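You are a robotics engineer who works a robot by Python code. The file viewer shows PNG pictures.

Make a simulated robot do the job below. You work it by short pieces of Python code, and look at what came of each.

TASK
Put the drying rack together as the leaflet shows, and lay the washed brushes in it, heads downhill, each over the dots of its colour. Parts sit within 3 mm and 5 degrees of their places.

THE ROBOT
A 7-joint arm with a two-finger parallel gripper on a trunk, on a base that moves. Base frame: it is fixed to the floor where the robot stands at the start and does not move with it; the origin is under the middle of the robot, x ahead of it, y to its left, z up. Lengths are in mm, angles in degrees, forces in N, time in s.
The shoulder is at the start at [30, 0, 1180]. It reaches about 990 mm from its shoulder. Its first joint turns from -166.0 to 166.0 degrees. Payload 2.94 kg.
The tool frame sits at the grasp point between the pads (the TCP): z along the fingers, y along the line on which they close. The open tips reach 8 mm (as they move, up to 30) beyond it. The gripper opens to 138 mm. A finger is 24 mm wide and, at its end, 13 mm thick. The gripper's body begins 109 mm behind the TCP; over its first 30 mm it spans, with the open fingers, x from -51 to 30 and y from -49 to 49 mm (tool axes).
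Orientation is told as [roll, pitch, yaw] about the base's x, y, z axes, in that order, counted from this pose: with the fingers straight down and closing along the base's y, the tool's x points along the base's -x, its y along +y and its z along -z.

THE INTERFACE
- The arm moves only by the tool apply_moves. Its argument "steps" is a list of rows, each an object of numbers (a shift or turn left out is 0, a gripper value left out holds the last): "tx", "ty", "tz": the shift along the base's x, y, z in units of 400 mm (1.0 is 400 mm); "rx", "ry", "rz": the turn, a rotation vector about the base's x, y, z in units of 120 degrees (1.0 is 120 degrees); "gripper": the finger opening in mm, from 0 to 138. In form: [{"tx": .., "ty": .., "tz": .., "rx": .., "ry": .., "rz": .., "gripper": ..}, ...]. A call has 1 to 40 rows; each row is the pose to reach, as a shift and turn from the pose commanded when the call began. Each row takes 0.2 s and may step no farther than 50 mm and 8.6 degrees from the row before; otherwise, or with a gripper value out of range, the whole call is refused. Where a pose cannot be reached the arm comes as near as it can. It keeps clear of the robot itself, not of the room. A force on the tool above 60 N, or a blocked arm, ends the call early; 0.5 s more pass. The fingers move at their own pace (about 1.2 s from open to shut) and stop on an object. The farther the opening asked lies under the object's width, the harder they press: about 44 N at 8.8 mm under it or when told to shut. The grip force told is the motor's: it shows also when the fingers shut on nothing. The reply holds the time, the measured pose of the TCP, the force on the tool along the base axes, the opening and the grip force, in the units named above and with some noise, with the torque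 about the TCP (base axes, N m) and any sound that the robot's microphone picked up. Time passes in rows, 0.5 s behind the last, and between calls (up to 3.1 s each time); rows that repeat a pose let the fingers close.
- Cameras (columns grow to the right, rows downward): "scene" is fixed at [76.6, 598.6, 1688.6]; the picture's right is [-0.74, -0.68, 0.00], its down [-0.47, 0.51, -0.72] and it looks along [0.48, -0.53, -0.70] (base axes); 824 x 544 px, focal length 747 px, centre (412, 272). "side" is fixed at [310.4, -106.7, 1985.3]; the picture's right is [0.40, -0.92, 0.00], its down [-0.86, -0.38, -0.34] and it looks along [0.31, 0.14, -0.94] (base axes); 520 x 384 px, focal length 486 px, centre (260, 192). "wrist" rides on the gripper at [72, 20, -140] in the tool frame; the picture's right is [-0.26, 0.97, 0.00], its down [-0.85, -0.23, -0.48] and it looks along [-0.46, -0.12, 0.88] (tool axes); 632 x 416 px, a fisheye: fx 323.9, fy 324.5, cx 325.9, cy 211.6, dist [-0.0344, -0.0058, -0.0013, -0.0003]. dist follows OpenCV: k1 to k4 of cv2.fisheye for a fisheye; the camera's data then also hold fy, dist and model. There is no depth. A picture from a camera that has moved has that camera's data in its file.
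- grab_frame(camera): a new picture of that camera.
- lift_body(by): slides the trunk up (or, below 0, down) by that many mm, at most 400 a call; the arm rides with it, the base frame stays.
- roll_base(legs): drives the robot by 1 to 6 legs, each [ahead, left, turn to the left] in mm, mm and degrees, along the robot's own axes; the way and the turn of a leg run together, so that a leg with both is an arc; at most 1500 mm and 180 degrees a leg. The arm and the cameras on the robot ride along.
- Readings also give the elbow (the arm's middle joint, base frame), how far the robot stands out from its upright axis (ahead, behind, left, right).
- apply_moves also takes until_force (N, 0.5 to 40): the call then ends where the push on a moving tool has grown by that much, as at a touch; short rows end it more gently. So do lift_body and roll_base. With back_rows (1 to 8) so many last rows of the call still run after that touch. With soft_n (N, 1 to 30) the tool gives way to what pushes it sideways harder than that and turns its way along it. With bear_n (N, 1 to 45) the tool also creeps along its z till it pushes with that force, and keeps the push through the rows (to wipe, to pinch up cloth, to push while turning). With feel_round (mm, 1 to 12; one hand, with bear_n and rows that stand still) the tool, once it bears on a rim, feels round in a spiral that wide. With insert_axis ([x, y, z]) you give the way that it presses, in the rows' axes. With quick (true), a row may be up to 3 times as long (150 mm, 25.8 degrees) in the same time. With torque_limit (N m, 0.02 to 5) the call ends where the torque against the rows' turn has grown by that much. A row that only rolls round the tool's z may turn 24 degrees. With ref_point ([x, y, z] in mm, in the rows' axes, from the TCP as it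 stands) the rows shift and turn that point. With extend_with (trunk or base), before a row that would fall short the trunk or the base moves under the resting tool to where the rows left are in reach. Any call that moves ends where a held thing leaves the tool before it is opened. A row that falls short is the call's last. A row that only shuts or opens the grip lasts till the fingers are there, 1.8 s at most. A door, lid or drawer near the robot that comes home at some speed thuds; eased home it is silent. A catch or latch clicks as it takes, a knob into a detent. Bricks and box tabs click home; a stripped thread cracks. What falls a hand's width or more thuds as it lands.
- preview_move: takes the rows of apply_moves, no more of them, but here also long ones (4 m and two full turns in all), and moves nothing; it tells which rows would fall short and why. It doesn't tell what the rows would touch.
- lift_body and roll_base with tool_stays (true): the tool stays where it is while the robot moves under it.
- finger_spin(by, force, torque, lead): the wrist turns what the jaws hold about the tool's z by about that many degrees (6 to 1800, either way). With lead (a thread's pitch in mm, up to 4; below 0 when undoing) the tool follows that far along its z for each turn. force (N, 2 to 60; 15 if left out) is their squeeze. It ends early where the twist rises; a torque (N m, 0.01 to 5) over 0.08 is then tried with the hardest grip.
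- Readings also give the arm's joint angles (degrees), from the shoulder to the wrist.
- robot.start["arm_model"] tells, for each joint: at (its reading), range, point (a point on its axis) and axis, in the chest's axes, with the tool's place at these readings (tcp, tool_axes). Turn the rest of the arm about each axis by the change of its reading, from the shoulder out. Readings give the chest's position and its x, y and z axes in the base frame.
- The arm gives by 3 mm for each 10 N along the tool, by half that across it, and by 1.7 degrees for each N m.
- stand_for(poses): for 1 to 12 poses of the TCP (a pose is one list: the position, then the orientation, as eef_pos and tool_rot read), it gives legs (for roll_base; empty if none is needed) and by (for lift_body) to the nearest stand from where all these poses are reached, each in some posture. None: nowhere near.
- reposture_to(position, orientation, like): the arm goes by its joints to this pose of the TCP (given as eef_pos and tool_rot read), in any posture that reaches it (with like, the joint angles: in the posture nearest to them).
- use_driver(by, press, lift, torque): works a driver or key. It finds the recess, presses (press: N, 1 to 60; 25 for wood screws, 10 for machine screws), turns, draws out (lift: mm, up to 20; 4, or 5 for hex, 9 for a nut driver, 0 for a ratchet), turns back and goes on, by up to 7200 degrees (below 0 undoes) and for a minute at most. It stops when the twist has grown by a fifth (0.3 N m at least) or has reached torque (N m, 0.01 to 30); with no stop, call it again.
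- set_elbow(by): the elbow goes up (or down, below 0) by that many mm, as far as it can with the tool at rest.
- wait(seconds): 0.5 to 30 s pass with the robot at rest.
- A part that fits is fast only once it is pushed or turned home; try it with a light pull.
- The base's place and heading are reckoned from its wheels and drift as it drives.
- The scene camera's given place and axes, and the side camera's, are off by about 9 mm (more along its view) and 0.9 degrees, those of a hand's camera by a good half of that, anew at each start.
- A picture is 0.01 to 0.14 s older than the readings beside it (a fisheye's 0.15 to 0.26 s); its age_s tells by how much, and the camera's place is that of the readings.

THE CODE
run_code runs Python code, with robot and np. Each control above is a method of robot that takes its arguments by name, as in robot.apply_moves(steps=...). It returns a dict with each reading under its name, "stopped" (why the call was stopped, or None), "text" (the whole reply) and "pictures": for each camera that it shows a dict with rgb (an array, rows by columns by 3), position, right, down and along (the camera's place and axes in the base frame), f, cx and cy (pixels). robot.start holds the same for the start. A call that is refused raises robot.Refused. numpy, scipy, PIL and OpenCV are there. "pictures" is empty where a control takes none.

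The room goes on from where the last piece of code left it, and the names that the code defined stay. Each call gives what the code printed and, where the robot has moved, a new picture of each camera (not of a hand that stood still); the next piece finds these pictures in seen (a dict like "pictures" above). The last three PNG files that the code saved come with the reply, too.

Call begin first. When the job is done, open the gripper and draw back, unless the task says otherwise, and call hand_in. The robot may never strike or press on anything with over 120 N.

Request:
begin()

```text
The code runs in /workdir/runs/start0.
time: 0.0
eef_pos: [369.6, -223.9, 1163.9]
tool_rot: [0.0, 0.0, 0.0]
contact_force: [-0.2, 0.3, 0.5]
ft_torque: [0.03, -0.03, -0.02]
grip_width: 138.2
gripper_force: 0.1
joint angles: [9.2, 6.3, -26.2, 106.2, 3.0, 68.2, -36.4]
elbow: [96.4, -23.3, 1534.7]
trunk travel left (down, up): [-400.0, 54.0]
robot x, y, heading: [-1.2, 0.4, -0.1]
stands out: [420.0, 283.0, 283.0, 318.0]
chest position: [-0.9, -0.3, 1179.9]
chest axes: [[1.0, 0.0, 0.0], [0.0, 1.0, 0.0], [0.0, 0.0, 1.0]]
at 0 s; pictures: scene, wrist, side
```

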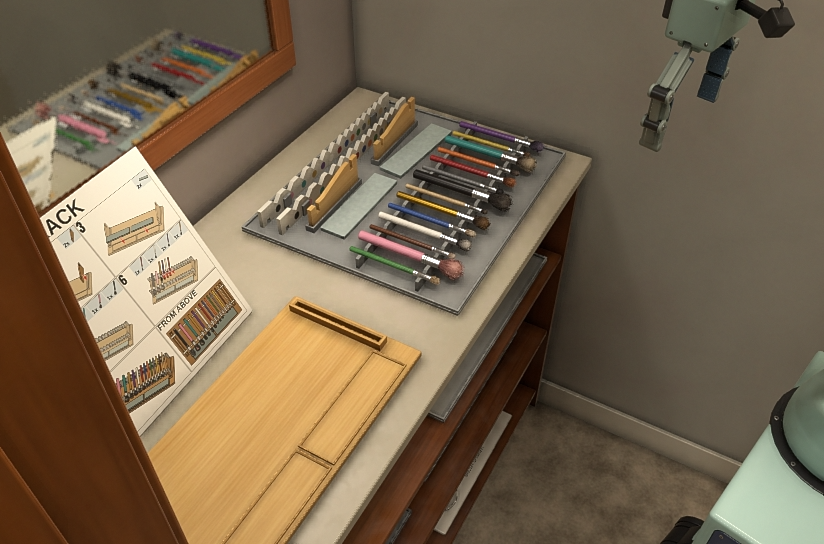

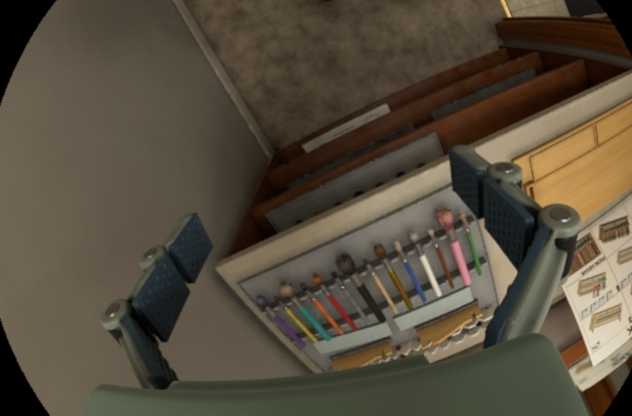

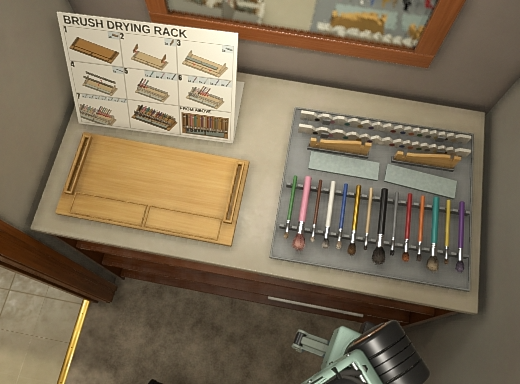

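```python
import cv2, json
from PIL import Image
print({k:v for k,v in robot.start.items() if k not in('pictures','text')})
for k,p in robot.start['pictures'].items():
    print(k,{a:b for a,b in p.items() if a!='rgb'})
def save(img,name,box=None,s=1):
    if box is not None:
        img=img[box[1]:box[3],box[0]:box[2]]
    if s!=1: img=cv2.resize(img,None,fx=s,fy=s,interpolation=cv2.INTER_CUBIC)
    Image.fromarray(np.ascontiguousarray(img)).save(name)
P=robot.start['pictures']
save(P['side']['rgb'],'a.png',(40,0,260,160),6)
save(P['side']['rgb'],'b.png',(260,90,490,300),5)
save(P['scene']['rgb'],'c.png',(220,70,600,330),4)
```

```text
{'stopped': None, 'time': 0.0, 'eef_pos': [369.6, -223.9, 1163.9], 'tool_rot': [0.0, 0.0, 0.0], 'contact_force': [-0.2, 0.3, 0.5], 'ft_torque': [0.03, -0.03, -0.02], 'grip_width': 138.2, 'gripper_force': 0.1, 'joint angles': [9.2, 6.3, -26.2, 106.2, 3.0, 68.2, -36.4], 'elbow': [96.4, -23.3, 1534.7], 'trunk travel left (down, up)': [-400.0, 54.0], 'robot x, y, heading': [-1.2, 0.4, -0.1], 'stands out': [420.0, 283.0, 283.0, 318.0], 'chest position': [-0.9, -0.3, 1179.9], 'chest axes': [[1.0, 0.0, 0.0], [0.0, 1.0, 0.0], [0.0, 0.0, 1.0]], 'arm_model': {'at': [9.22, 6.25, -26.16, 106.19, 2.98, 68.21, -36.36], 'range': [[-164.0, 164.0], [-84.0, 118.0], [-147.0, 147.0], [2.0, 147.0], [-164.0, 164.0], [-115.0, 115.0], [-172.0, 172.0]], 'point': [[30.0, 0.0, -140.0], [30.0, 0.0, 0.0], [41.6, -1.9, 107.4], [96.4, -26.1, 354.5], [191.4, -93.8, 344.7], [369.4, -224.8, 256.3], [369.4, -224.8, 186.3]], 'axis': [[0.0, 0.0, -1.0], [0.1603, 0.9871, 0.0], [0.1075, -0.0175, 0.9941], [0.5765, 0.8157, -0.048], [0.7479, -0.5504, -0.3711], [0.5928, 0.8053, 0.0002], [0.0002, 0.0001, -1.0]], 'slides': [False, False, False, False, False, False, False], 'tcp': [369.5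, -224.8, -15.7], 'tool_axes': [[-1.0, 0.0, -0.0002], [0.0, 1.0, 0.0001], [0.0002, 0.0001, -1.0]]}}
scene {'position': array([  76.6,  598.6, 1688.6]), 'right': array([-0.7375, -0.6754,  0.    ]), 'down': array([-0.4705,  0.5137, -0.7175]), 'along': array([ 0.4846, -0.5291, -0.6966]), 'f': 747.3, 'cx': 412.0, 'cy': 272.0, 'age_s': 0.024}
wrist {'position': array([ 296.6, -204.5, 1302.7]), 'right': array([ 0.2612,  0.9653, -0.0016]), 'down': array([ 0.8492, -0.229 ,  0.4759]), 'along': array([ 0.459 , -0.1256, -0.8795]), 'f': 323.9, 'cx': 325.9, 'cy': 211.6, 'fy': 324.5, 'dist': array([-0.0344, -0.0058, -0.0013, -0.0003]), 'model': 'fisheye', 'age_s': 0.216}
side {'position': array([ 310.4, -106.7, 1985.3]), 'right': array([ 0.3988, -0.9171,  0.    ]), 'down': array([-0.8628, -0.3752, -0.3389]), 'along': array([ 0.3108,  0.1351, -0.9408]), 'f': 485.6, 'cx': 260.0, 'cy': 192.0, 'age_s': 0.033}
at 0 s; pictures: a.png, b.png, c.png
```

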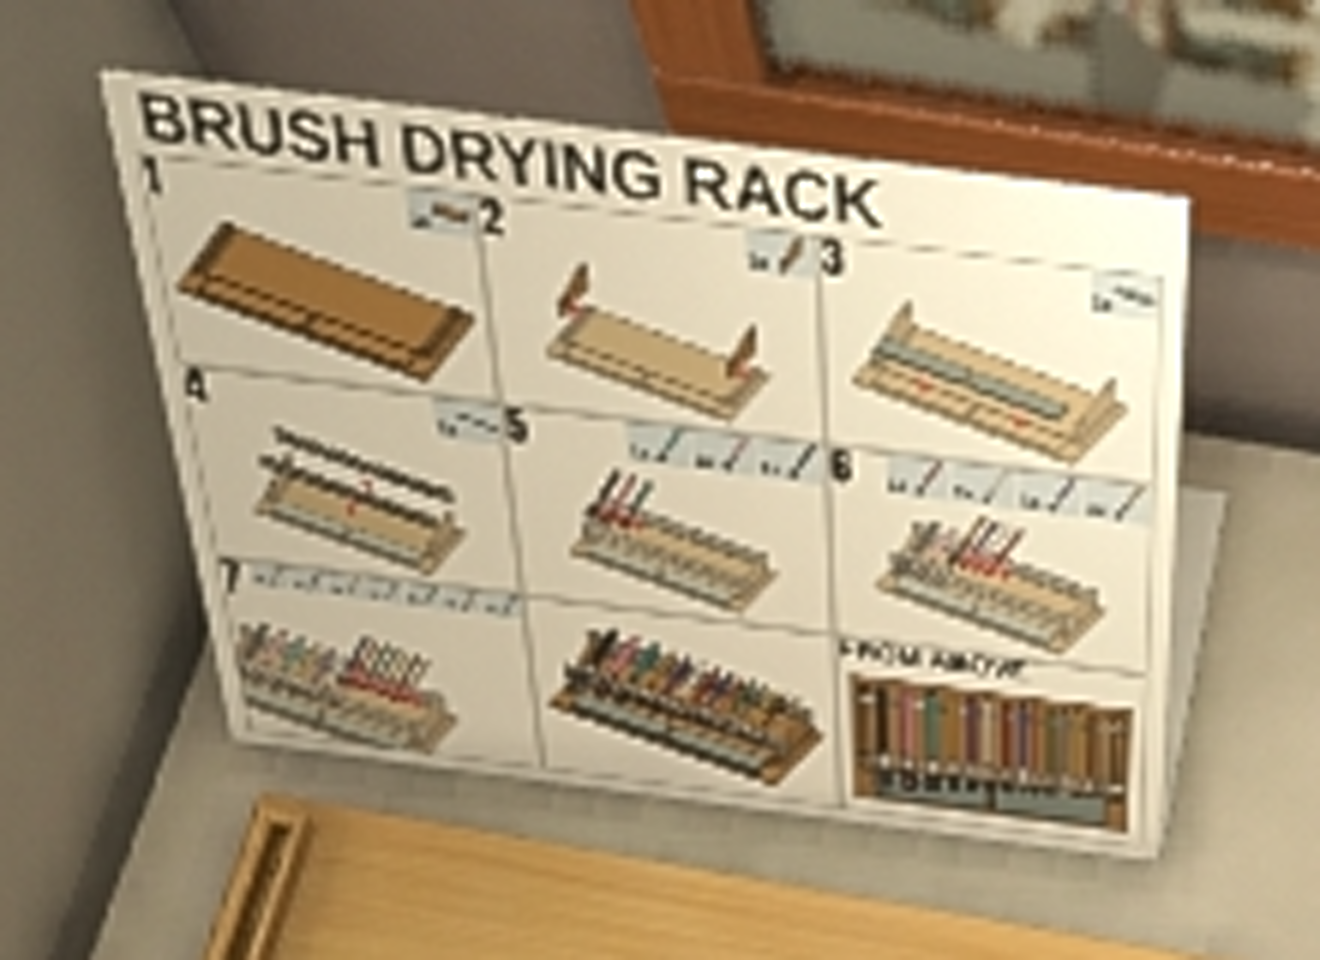

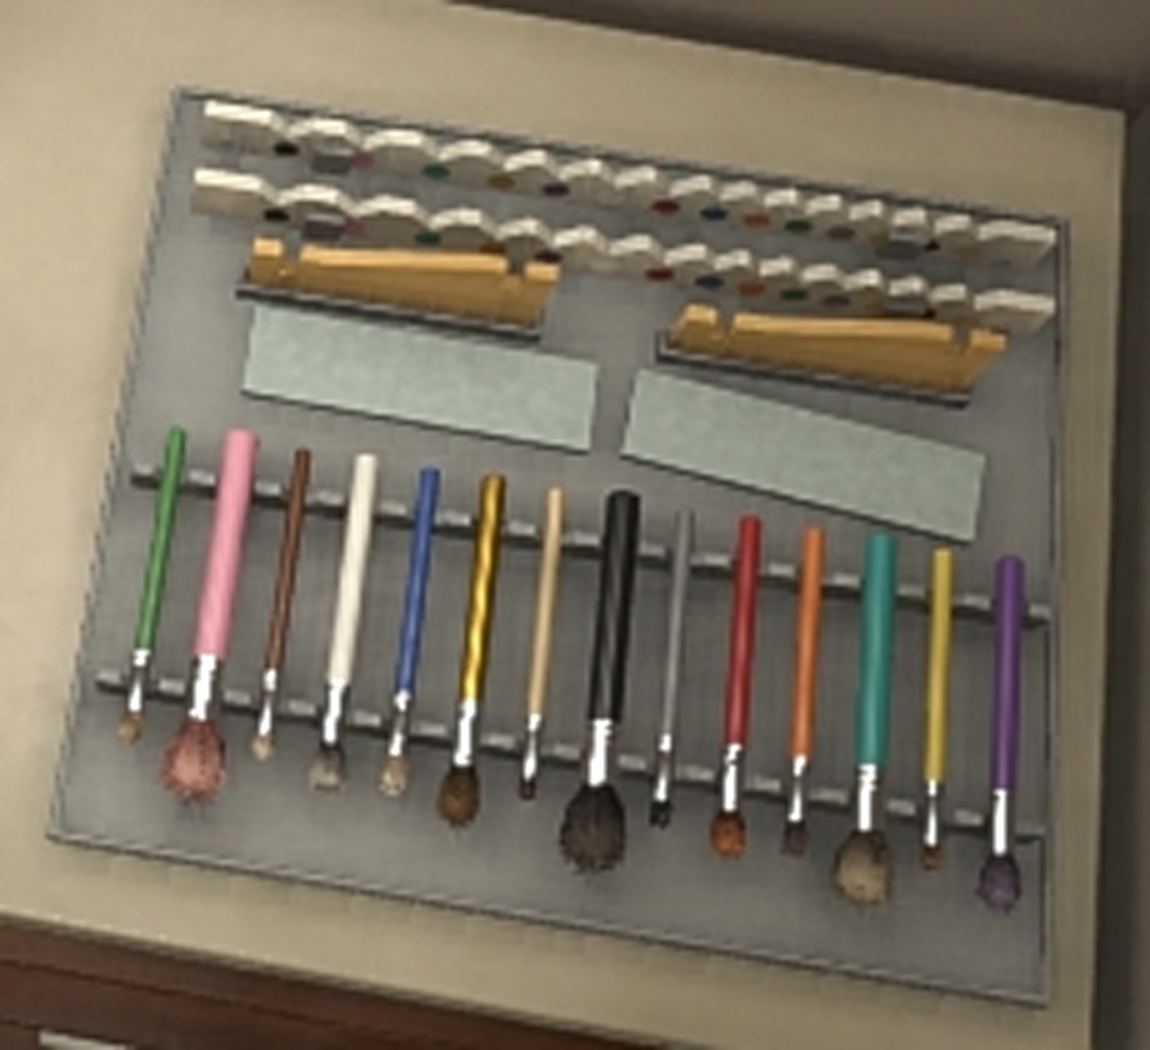

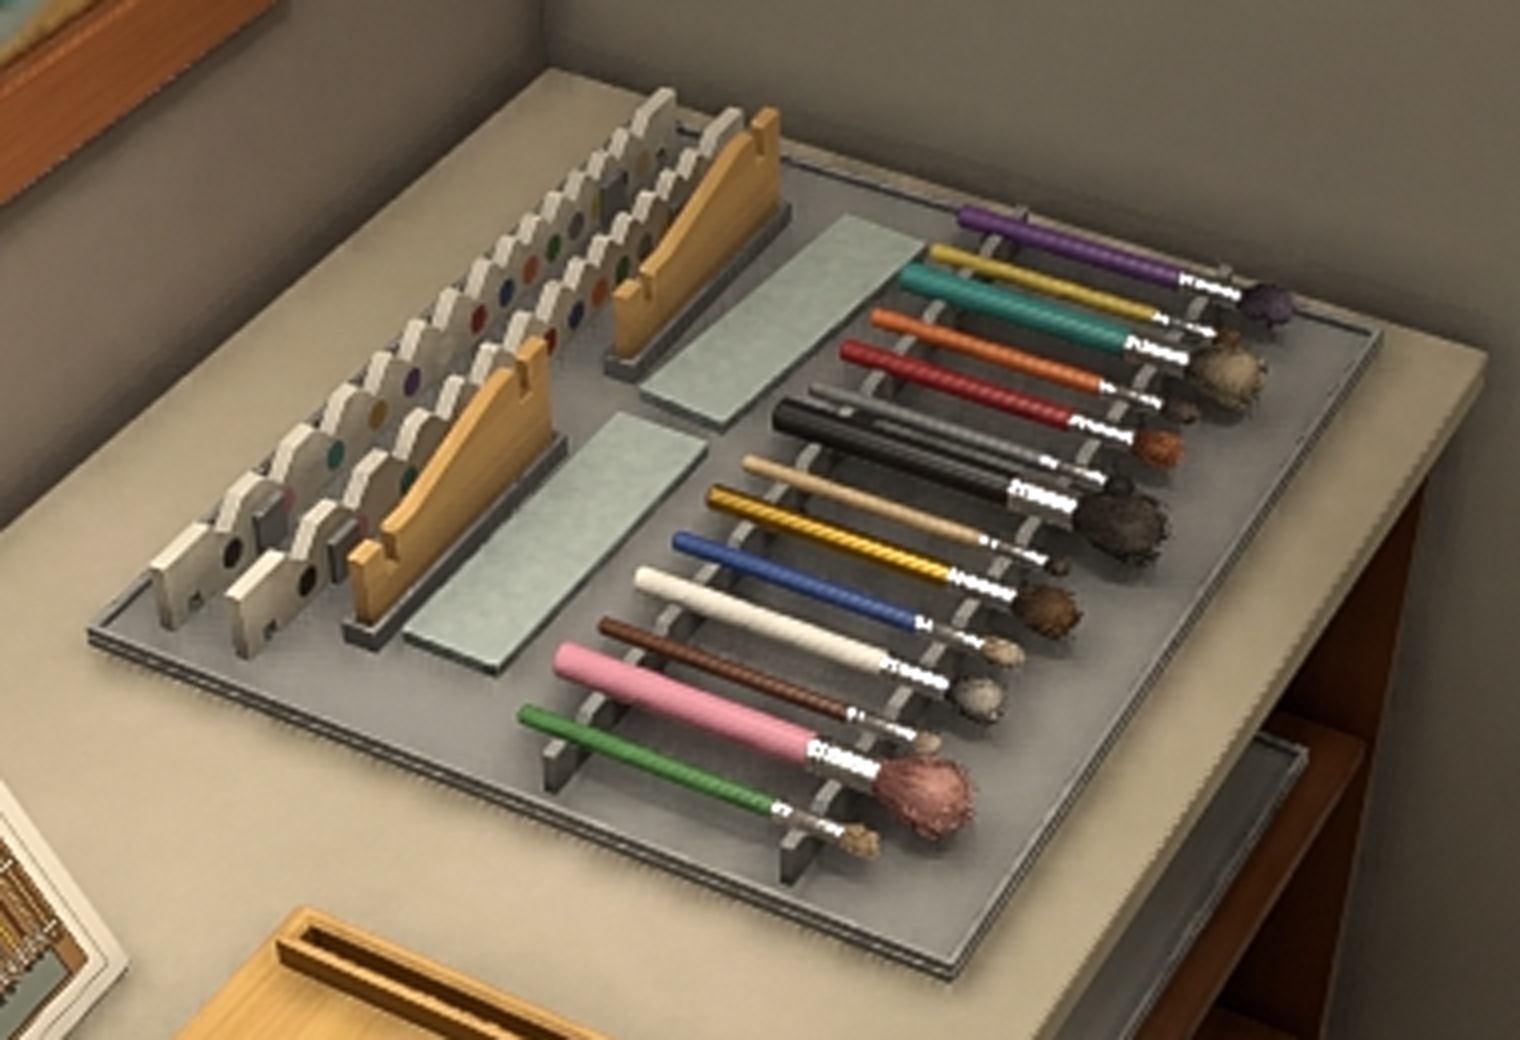

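```python
from scipy.spatial.transform import Rotation as Rot
np.set_printoptions(precision=2,suppress=True,linewidth=160)
def camR(p): return np.array([p['right'],p['down'],p['along']]).T
def ray(p,uv):
    u,v=uv
    if p.get('model')=='fisheye':
        x=(u-p['cx'])/p['f']; y=(v-p['cy'])/p['fy']; rd=np.hypot(x,y); th=rd; k=p['dist']
        for _ in range(20): th=rd/(1+k[0]*th**2+k[1]*th**4+k[2]*th**6+k[3]*th**8)
        d=np.array([x/max(rd,1e-9)*np.sin(th),y/max(rd,1e-9)*np.sin(th),np.cos(th)])
    else:
        d=np.array([(u-p['cx'])/p['f'],(v-p['cy'])/p['f'],1.])
    d=camR(p)@d
    return np.array(p['position'],float),d/np.linalg.norm(d)
def proj(p,X):
    X=np.asarray(X,float); c=(X-p['position'])@camR(p)
    if p.get('model')=='fisheye':
        r=np.hypot(c[...,0],c[...,1]); th=np.arctan2(r,c[...,2]); k=p['dist']
        rd=th*(1+k[0]*th**2+k[1]*th**4+k[2]*th**6+k[3]*th**8)
        return np.stack([p['cx']+p['f']*rd*c[...,0]/np.maximum(r,1e-9),p['cy']+p['fy']*rd*c[...,1]/np.maximum(r,1e-9)],-1)
    return np.stack([p['cx']+p['f']*c[...,0]/c[...,2],p['cy']+p['f']*c[...,1]/c[...,2]],-1)
def tri(obs):
    A=np.zeros((3,3));b=np.zeros(3);rs=[ray(p,uv) for p,uv in obs]
    for o,d in rs:
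        M=np.eye(3)-np.outer(d,d);A+=M;b+=M@o
    X=np.linalg.solve(A,b)
    return X,[round(float(np.linalg.norm(np.cross(X-o,d))),1) for o,d in rs]
def onz(p,uv,z):
    o,d=ray(p,uv); return o+d*(z-o[2])/d[2]
S,D=P['scene'],P['side']
for n,a,b in [('tray nl',(458,313),(270,257)),('tray fl',(242,228),(296,108)),('tray nr',(565,152),(469,290)),('board nr',(421,352),(232,245)),('table nr',(592,158),(477,313)),('table fr',(358,87),(485,112)),('leaf tr',(136,147),(238,33)),('leaf br',(252,312),(233,143))]:
    print(n,tri([(S,a),(D,b)]))
for n,b in [('board nl',(55,213)),('board fl',(83,133)),('board fr',(250,161)),('table nl',(31,230)),('tray fr',(473,134)),('leaf bl',(79,124))]:
    print(n,onz(D,b,860))
```

```text
tray nl (array([550.29, -28.55, 838.93]), [3.5, 3.5])
tray fl (array([954.88,  68.79, 835.82]), [6.5, 6.5])
tray nr (array([ 661.14, -481.97,  851.46]), [4.5, 4.5])
board nr (array([540.85,  67.35, 838.01]), [3.5, 3.5])
table nr (array([ 620.79, -517.2 ,  838.6 ]), [4.1, 4.1])
table fr (array([1146.36, -401.33,  834.05]), [5.8, 5.8])
leaf tr (array([ 935.25,  219.36, 1091.16]), [4.8, 4.8])
leaf br (array([792.8 , 180.81, 830.43]), [4.0, 4.0])
board nl [434.22 489.29 860.  ]
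board fl [648.47 537.45 860.  ]
board fr [748.28 111.14 860.  ]
table nl [374.63 519.43 860.  ]
tray fr [1046.31 -384.62  860.  ]
leaf bl [666.85 560.25 860.  ]
at 0 s; pictures: none, as the robot has not moved
```

```python
R0=np.diag([-1.,1,-1])
def RR(rpy): return Rot.from_euler('xyz',rpy,degrees=True).as_matrix()@R0
def RPY(R): return Rot.from_matrix(R@R0).as_euler('xyz',degrees=True)
def Rz(a): return Rot.from_euler('z',a,degrees=True).as_matrix()
def Ry(a): return Rot.from_euler('y',a,degrees=True).as_matrix()
def Rx(a): return Rot.from_euler('x',a,degrees=True).as_matrix()
last=robot.start
def upd(r):
    global last
    last=r
    return r
def pose(r=None):
    r=r or last
    return np.array(r['eef_pos'],float),RR(r['tool_rot'])
def show(r=None):
    r=r or last
    print('t',r['time'],'pos',r['eef_pos'],'rot',r['tool_rot'],'F',r['contact_force'],'T',r['ft_torque'],'grip',r['grip_width'],r['gripper_force'],'q',r['joint angles'],'stop',r['stopped'])
def mkrows(dp,rv,step=40,astep=7,g=None,ease=True):
    n=int(max(1,np.ceil(np.linalg.norm(dp)/step),np.ceil(np.linalg.norm(rv)/astep)))
    fr=np.arange(1,n+1)/n
    if ease and n>=2:
        n2=n+2; w=np.ones(n2); w[0]=w[-1]=0.4
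        fr=np.cumsum(w)/w.sum()
    rows=[]
    for f in fr:
        d=dict(tx=dp[0]*f/400,ty=dp[1]*f/400,tz=dp[2]*f/400,rx=rv[0]*f/120,ry=rv[1]*f/120,rz=rv[2]*f/120)
        d={k:float(v) for k,v in d.items()}
        if g is not None: d['gripper']=float(g)
        rows.append(d)
    return rows
def delta(pos,R):
    p0,Rc=pose()
    dp=np.asarray(pos,float)-p0
    rv=Rot.from_matrix(R@Rc.T).as_rotvec(degrees=True) if R is not None else np.zeros(3)
    return dp,rv
def prev(pos,R):
    dp,rv=delta(pos,R)
    r=robot.preview_move(steps=mkrows(dp,rv))
    return r
print(robot.wait(seconds=0.5)['text'])
YAW=13.5
def T2B(u,v,z): return Rz(YAW)@np.array([u,v,z],float)
Rl=Rz(YAW)@Ry(-35)@R0
print(RPY(Rl),Rl[:,2])
print(prev(T2B(640,150,1060),Rl))
```

```text
time: 0.5
eef_pos: [369.6, -224.0, 1164.0]
tool_rot: [0.0, 0.0, 0.0]
contact_force: [-0.7, -0.3, 0.1]
mean force: [-0.28, -0.24, -0.04]
ft_torque: [-0.05, -0.03, -0.01]
grip_width: 138.2
gripper_force: 0.1
joint angles: [9.2, 6.2, -26.2, 106.2, 3.0, 68.2, -36.4]
elbow: [96.4, -23.3, 1534.7]
trunk travel left (down, up): [-400.0, 54.0]
robot x, y, heading: [-1.2, 0.4, -0.1]
stands out: [420.0, 283.0, 283.0, 318.0]
chest position: [-0.9, -0.3, 1179.9]
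chest axes: [[1.0, 0.0, 0.0], [0.0, 1.0, 0.0], [0.0, 0.0, 1.0]]
[  0.  -35.   13.5] [ 0.56  0.13 -0.82]
{'stopped': None, 'text': 'every row is in reach', 'every row is in reach': '', 'pictures': {}}
at 1 s; pictures: scene, wrist, side
```

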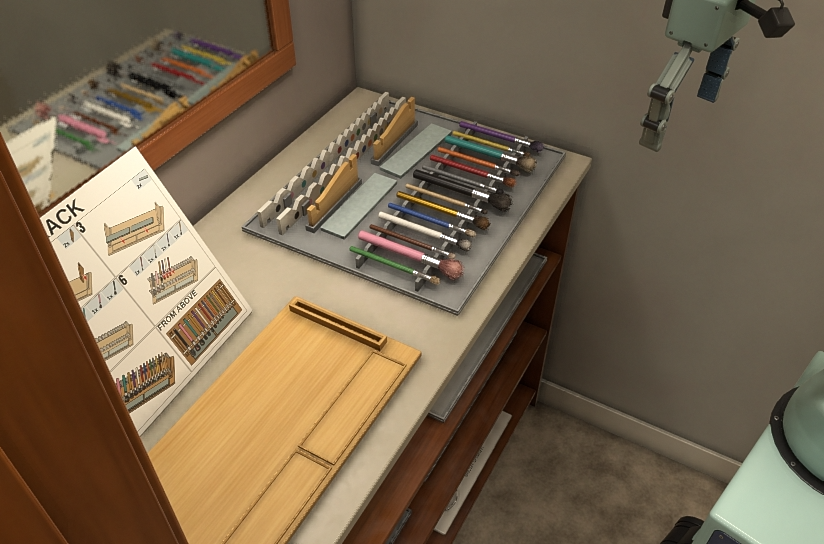

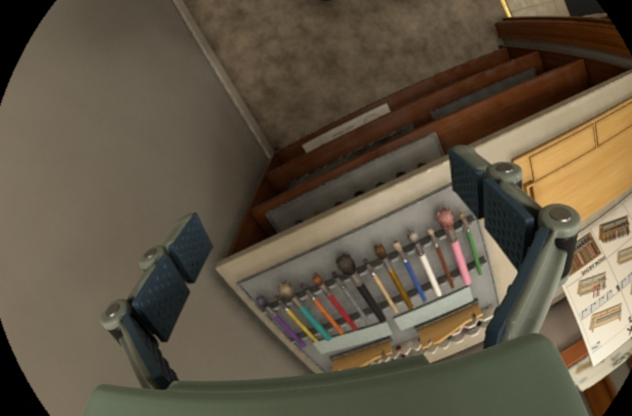

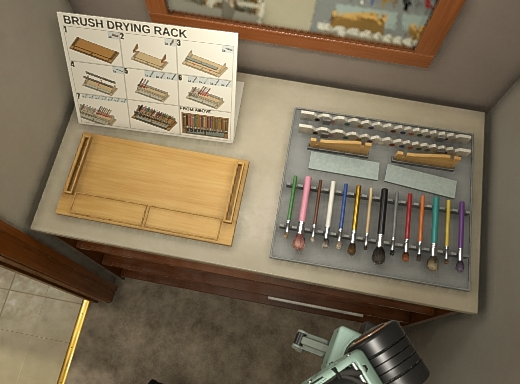

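```python
def B2T(X): return Rz(-YAW)@np.asarray(X,float)
for n,b,z in [('door',(117,285),0),('door2',(110,305),0),('table nl',(31,230),835),('table nr',(477,313),835),('table fr',(485,112),835),('leaf bl',(79,124),835),('leaf br',(233,143),835),('board nl',(55,213),845),('board nr',(232,245),845),('board fl',(83,133),845)]:
    print(n,B2T(onz(D,b,z)))
def move(pos,R=None,g=None,step=40,astep=7,hold=0,quiet=False,**kw):
    dp,rv=delta(pos,R)
    rows=mkrows(dp,rv,step,astep,g)
    rows+= [dict(rows[-1])]*hold
    assert len(rows)<=40,len(rows)
    r=upd(robot.apply_moves(steps=rows,**kw))
    if not quiet or r['stopped']: show(r)
    return r
shots={}
def snap(name,cam='wrist'):
    r=robot.grab_frame(camera=cam)
    p=dict(r['pictures'][cam]); 
    if 'eef_pos' in r: p['tcp']=np.array(r['eef_pos']); p['rot']=np.array(r['tool_rot']); upd(r)
    else: p['tcp']=np.array(last['eef_pos']); p['rot']=np.array(last['tool_rot'])
    shots[name]=p
    return p
r=move(T2B(640,150,1060),Rl)
print(r['text'])
r=robot.grab_frame(camera='wrist'); print(r.keys(), r['text'])
```

```text
door [484.49 450.62   0.  ]
door2 [402.48 456.58   0.  ]
table nl [490.18 430.81 835.  ]
table nr [ 479.42 -649.7   835.  ]
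table fr [1013.75 -657.92  835.  ]
leaf bl [790.37 401.66 835.  ]
leaf br [806.75 -11.19 835.  ]
board nl [539.9  381.74 845.  ]
board nr [536.52 -62.2  845.  ]
board fl [762.4  378.52 845.  ]
t 4.4 pos [584.7, 295.6, 1058.6] rot [-0.3, -35.0, 13.5] F [0.7, 0.7, 1.1] T [0.0, -0.04, 0.0] grip 138.2 0.2 q [-42.8, 27.4, -12.7, 104.0, -19.6, 17.0, 36.9] stop None
time: 4.4
eef_pos: [584.7, 295.6, 1058.6]
tool_rot: [-0.3, -35.0, 13.5]
contact_force: [0.7, 0.7, 1.1]
ft_torque: [0.0, -0.04, 0.0]
grip_width: 138.2
gripper_force: 0.2
joint angles: [-42.8, 27.4, -12.7, 104.0, -19.6, 17.0, 36.9]
elbow: [176.5, 128.7, 1485.9]
joints allow a turn about the tool's z of: [210.0, -250.0]
trunk travel left (down, up): [-400.0, 54.0]
robot x, y, heading: [-1.2, 0.4, -0.1]
stands out: [619.0, 283.0, 380.0, 283.0]
chest position: [-0.9, -0.2, 1179.9]
chest axes: [[1.0, 0.0, 0.0], [0.0, 1.0, -0.0001], [0.0, 0.0001, 1.0]]
dict_keys(['stopped', 'text', 'taken', 'pictures']) taken
at 4 s; pictures: scene, wrist, side
```

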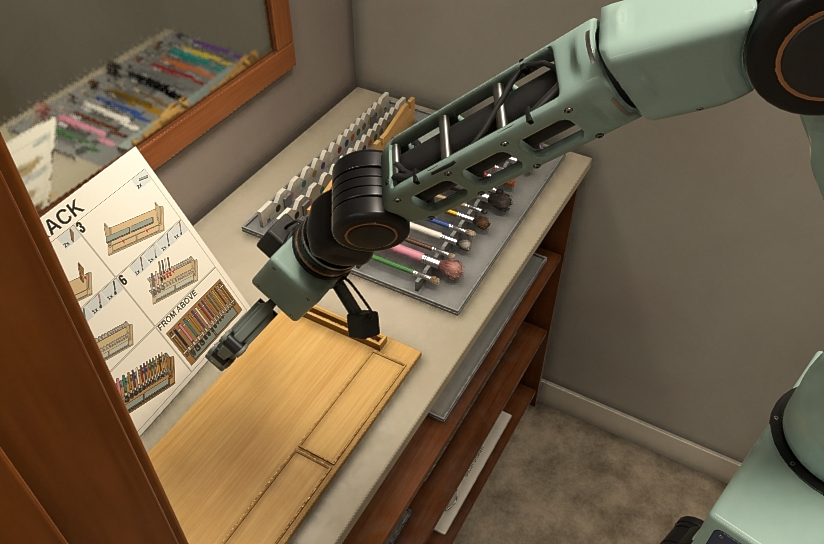

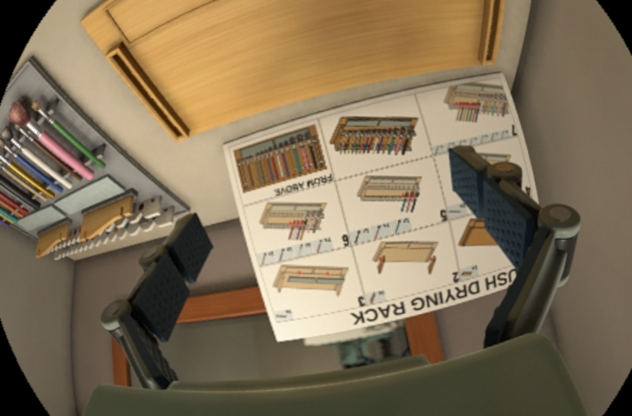

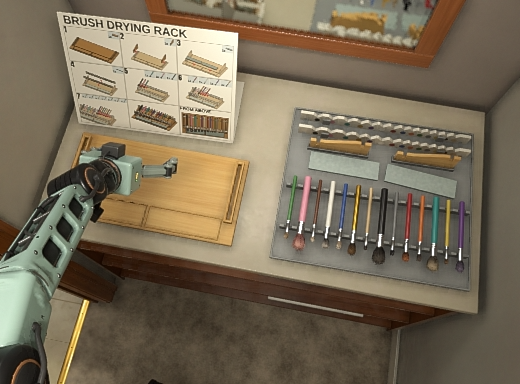

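```python
def rect(p,O,ex,ey,w,h,s):
    # picture of the plane O + a*ex + b*ey, a in 0..w (columns), b in 0..h (rows), s px/mm
    a,b=np.meshgrid((np.arange(int(w*s))+.5)/s,(np.arange(int(h*s))+.5)/s)
    X=np.asarray(O)+a[...,None]*np.asarray(ex)+b[...,None]*np.asarray(ey)
    uv=proj(p,X).astype(np.float32)
    return cv2.remap(p['rgb'],uv[...,0]-PO,uv[...,1]-PO,cv2.INTER_CUBIC)
PO=0.0
snap('L0')
Rl=Rz(YAW)@Ry(-45)@R0
for n,(u,v,z) in dict(L1=(815,110,995),L2=(815,220,995)).items():
    print(prev(T2B(u,v,z),Rl)['text'])
    move(T2B(u,v,z),Rl,step=30); robot.wait(seconds=0.5); snap(n)
eu=T2B(1,0,0);ev=T2B(0,1,0);ez=np.array([0,0,1.])
up=0.53*eu+0.848*ez
O=T2B(800,410,835)+310*up
for n in('L1','L2'):
    save(rect(shots[n],O,-ev,-up,430,320,3.2),n+'.png')
```

```text
every row is in reach
t 6.5 pos [769.1, 296.8, 995.7] rot [0.1, -44.9, 13.5] F [0.7, -1.1, -0.4] T [0.02, 0.01, 0.01] grip 138.2 0.0 q [-29.3, 52.9, -8.0, 74.3, -18.4, 9.6, 30.5] stop None
every row is in reach
t 8.7 pos [741.0, 404.9, 996.8] rot [0.0, -45.1, 13.4] F [0.1, 0.6, 0.0] T [-0.02, 0.02, -0.04] grip 138.2 0.0 q [-42.8, 58.2, -15.8, 64.8, -15.8, 17.1, 39.3] stop None
at 9 s; pictures: scene, wrist, side, L1.png, L2.png
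```

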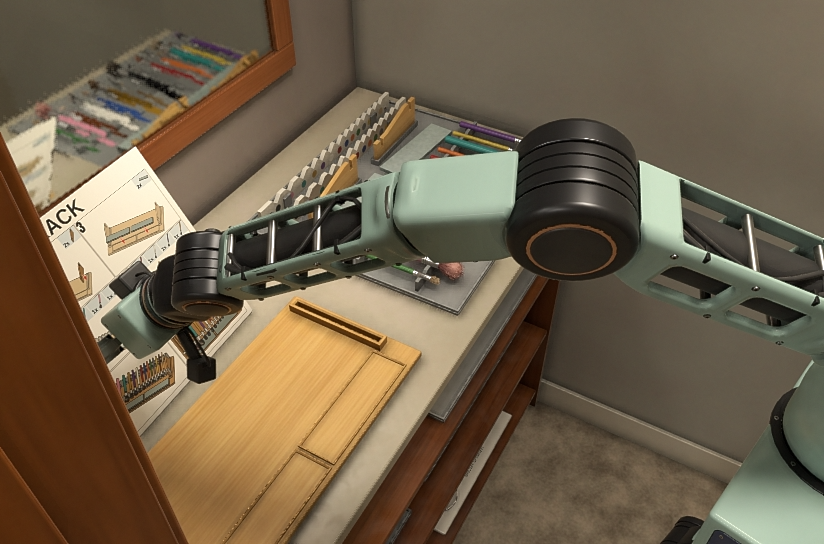

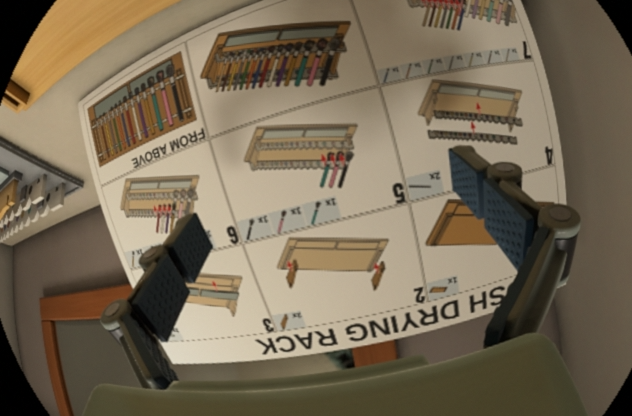

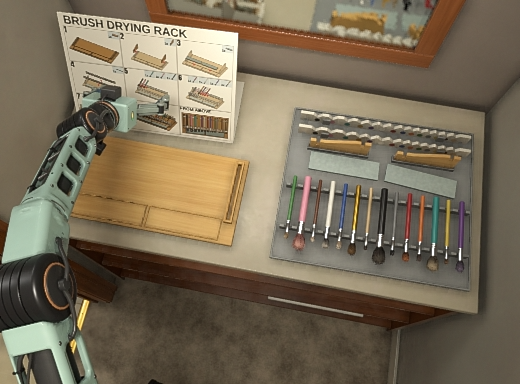

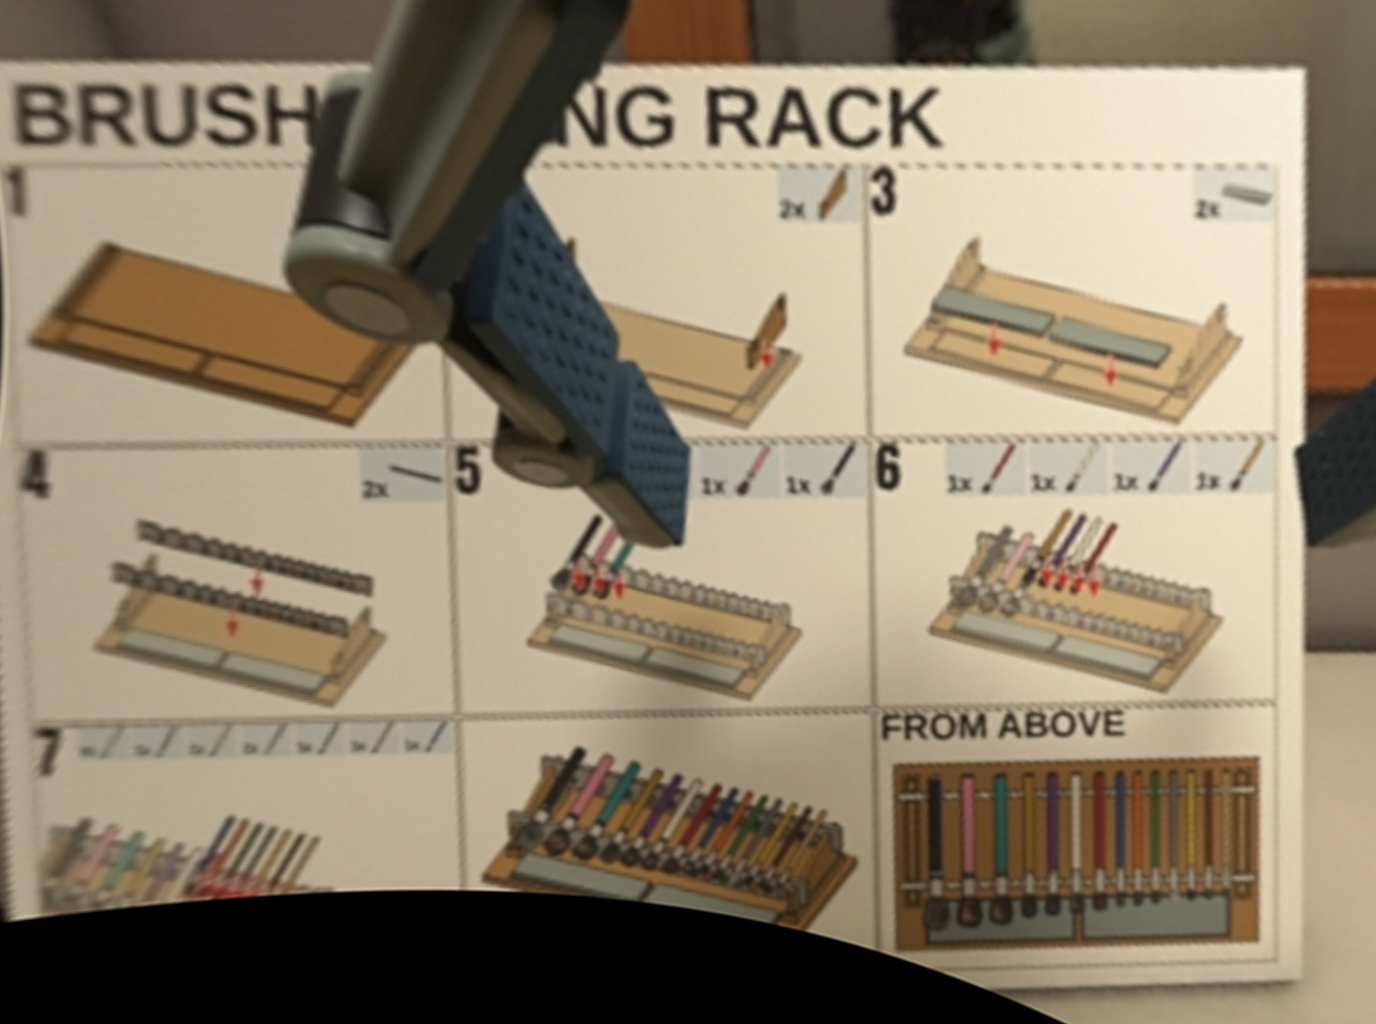

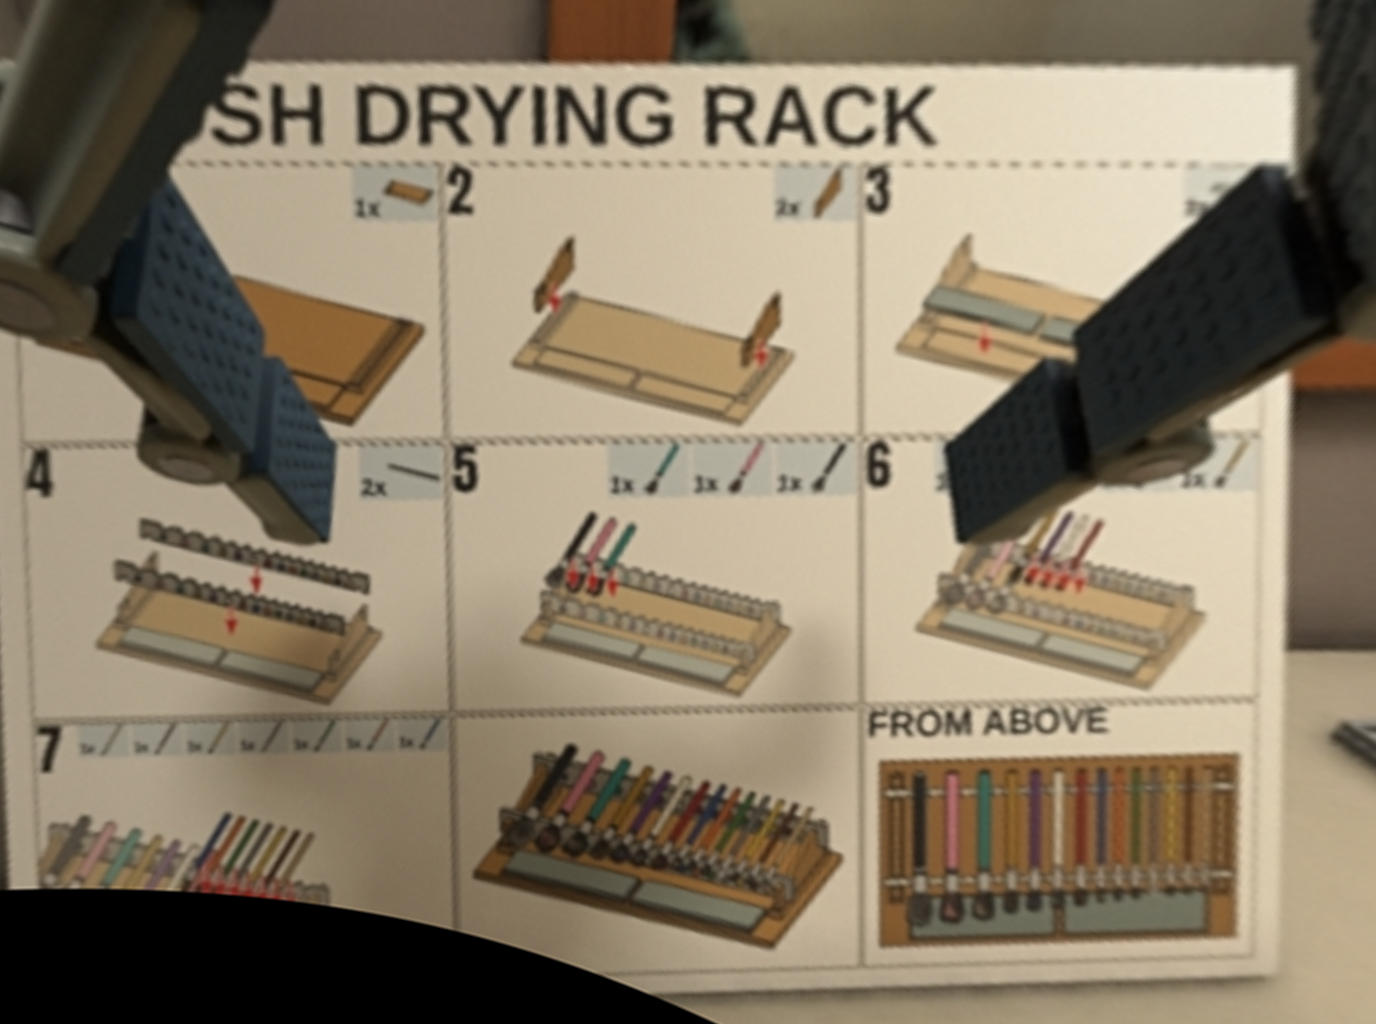

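```python
def settle(name=None,t=0.5):
    r=upd(robot.wait(seconds=t))
    if name: return snap(name)
views={'L3':((760,170,1010),-45,0,35),'L4':((760,150,1010),-45,0,75),'L5':((740,150,1000),-30,0,-35),'L6':((740,120,1000),-30,0,-70),'L7':((740,160,960),-15,0,0),'L8':((750,150,980),-40,-25,0),'L9':((750,140,980),-40,22,0)}
for n,(p,pit,yw,roll) in views.items():
    R=Rz(YAW+yw)@Ry(pit)@Rz(roll)@R0
    t=prev(T2B(*p),R)['text']
    if t!='every row is in reach': print(n,t); continue
    move(T2B(*p),R,step=30); settle(n)
ims=[cv2.resize(rect(shots[n],O,-ev,-up,430,320,1),None,fx=1,fy=1) for n in ['L0','L1','L2']+list(views) if n in shots]
while len(ims)%4: ims.append(ims[0]*0)
save(np.vstack([np.hstack(ims[i:i+4]) for i in range(0,len(ims),4)]),'a.png')
```

```text
t 11.2 pos [698.2, 343.0, 1008.4] rot [-29.6, -35.6, 58.4] F [0.1, 0.0, 0.4] T [-0.02, -0.02, -0.01] grip 138.2 0.1 q [-41.8, 46.6, -15.6, 86.0, -32.2, 6.8, 17.3] stop None
t 13.5 pos [701.6, 324.0, 1010.6] rot [-44.3, -10.4, 92.7] F [-0.1, -0.2, -0.3] T [-0.01, -0.02, 0.01] grip 138.2 0.0 q [-38.4, 45.2, -12.2, 87.8, -50.8, 7.1, -7.1] stop None
t 18.0 pos [684.5, 319.4, 998.8] rot [18.5, -24.2, -25.6] F [0.0, -0.8, 0.5] T [-0.01, -0.01, 0.0] grip 138.2 0.0 q [-34.9, 47.3, -10.1, 76.8, -1.4, 27.3, 52.5] stop None
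t 20.6 pos [692.6, 289.0, 1001.1] rot [28.7, -10.0, -58.7] F [0.1, 0.6, -0.4] T [0.02, -0.03, 0.0] grip 138.2 0.0 q [-36.1, 46.7, -16.3, 79.2, 10.7, 26.0, 75.7] stop None
t 24.1 pos [681.8, 329.6, 959.5] rot [-0.2, -14.9, 13.2] F [-0.2, 0.2, 0.5] T [0.0, -0.01, -0.02] grip 138.2 0.1 q [-27.7, 59.7, 1.3, 54.1, -6.7, 52.0, 18.5] stop None
t 26.4 pos [695.7, 319.3, 979.5] rot [-0.1, -40.1, -11.2] F [0.1, -0.6, 0.0] T [0.02, -0.01, -0.01] grip 138.2 0.1 q [-52.5, 56.1, -29.2, 74.5, -14.9, 27.3, 63.8] stop None
t 29.1 pos [694.8, 312.2, 980.8] rot [0.0, -40.2, 35.5] F [-0.3, -0.5, -0.1] T [-0.02, -0.06, -0.01] grip 138.2 0.1 q [-6.4, 48.8, 23.2, 86.7, -31.2, 9.2, 9.7] stop None
at 30 s; pictures: scene, wrist, side, a.png
```

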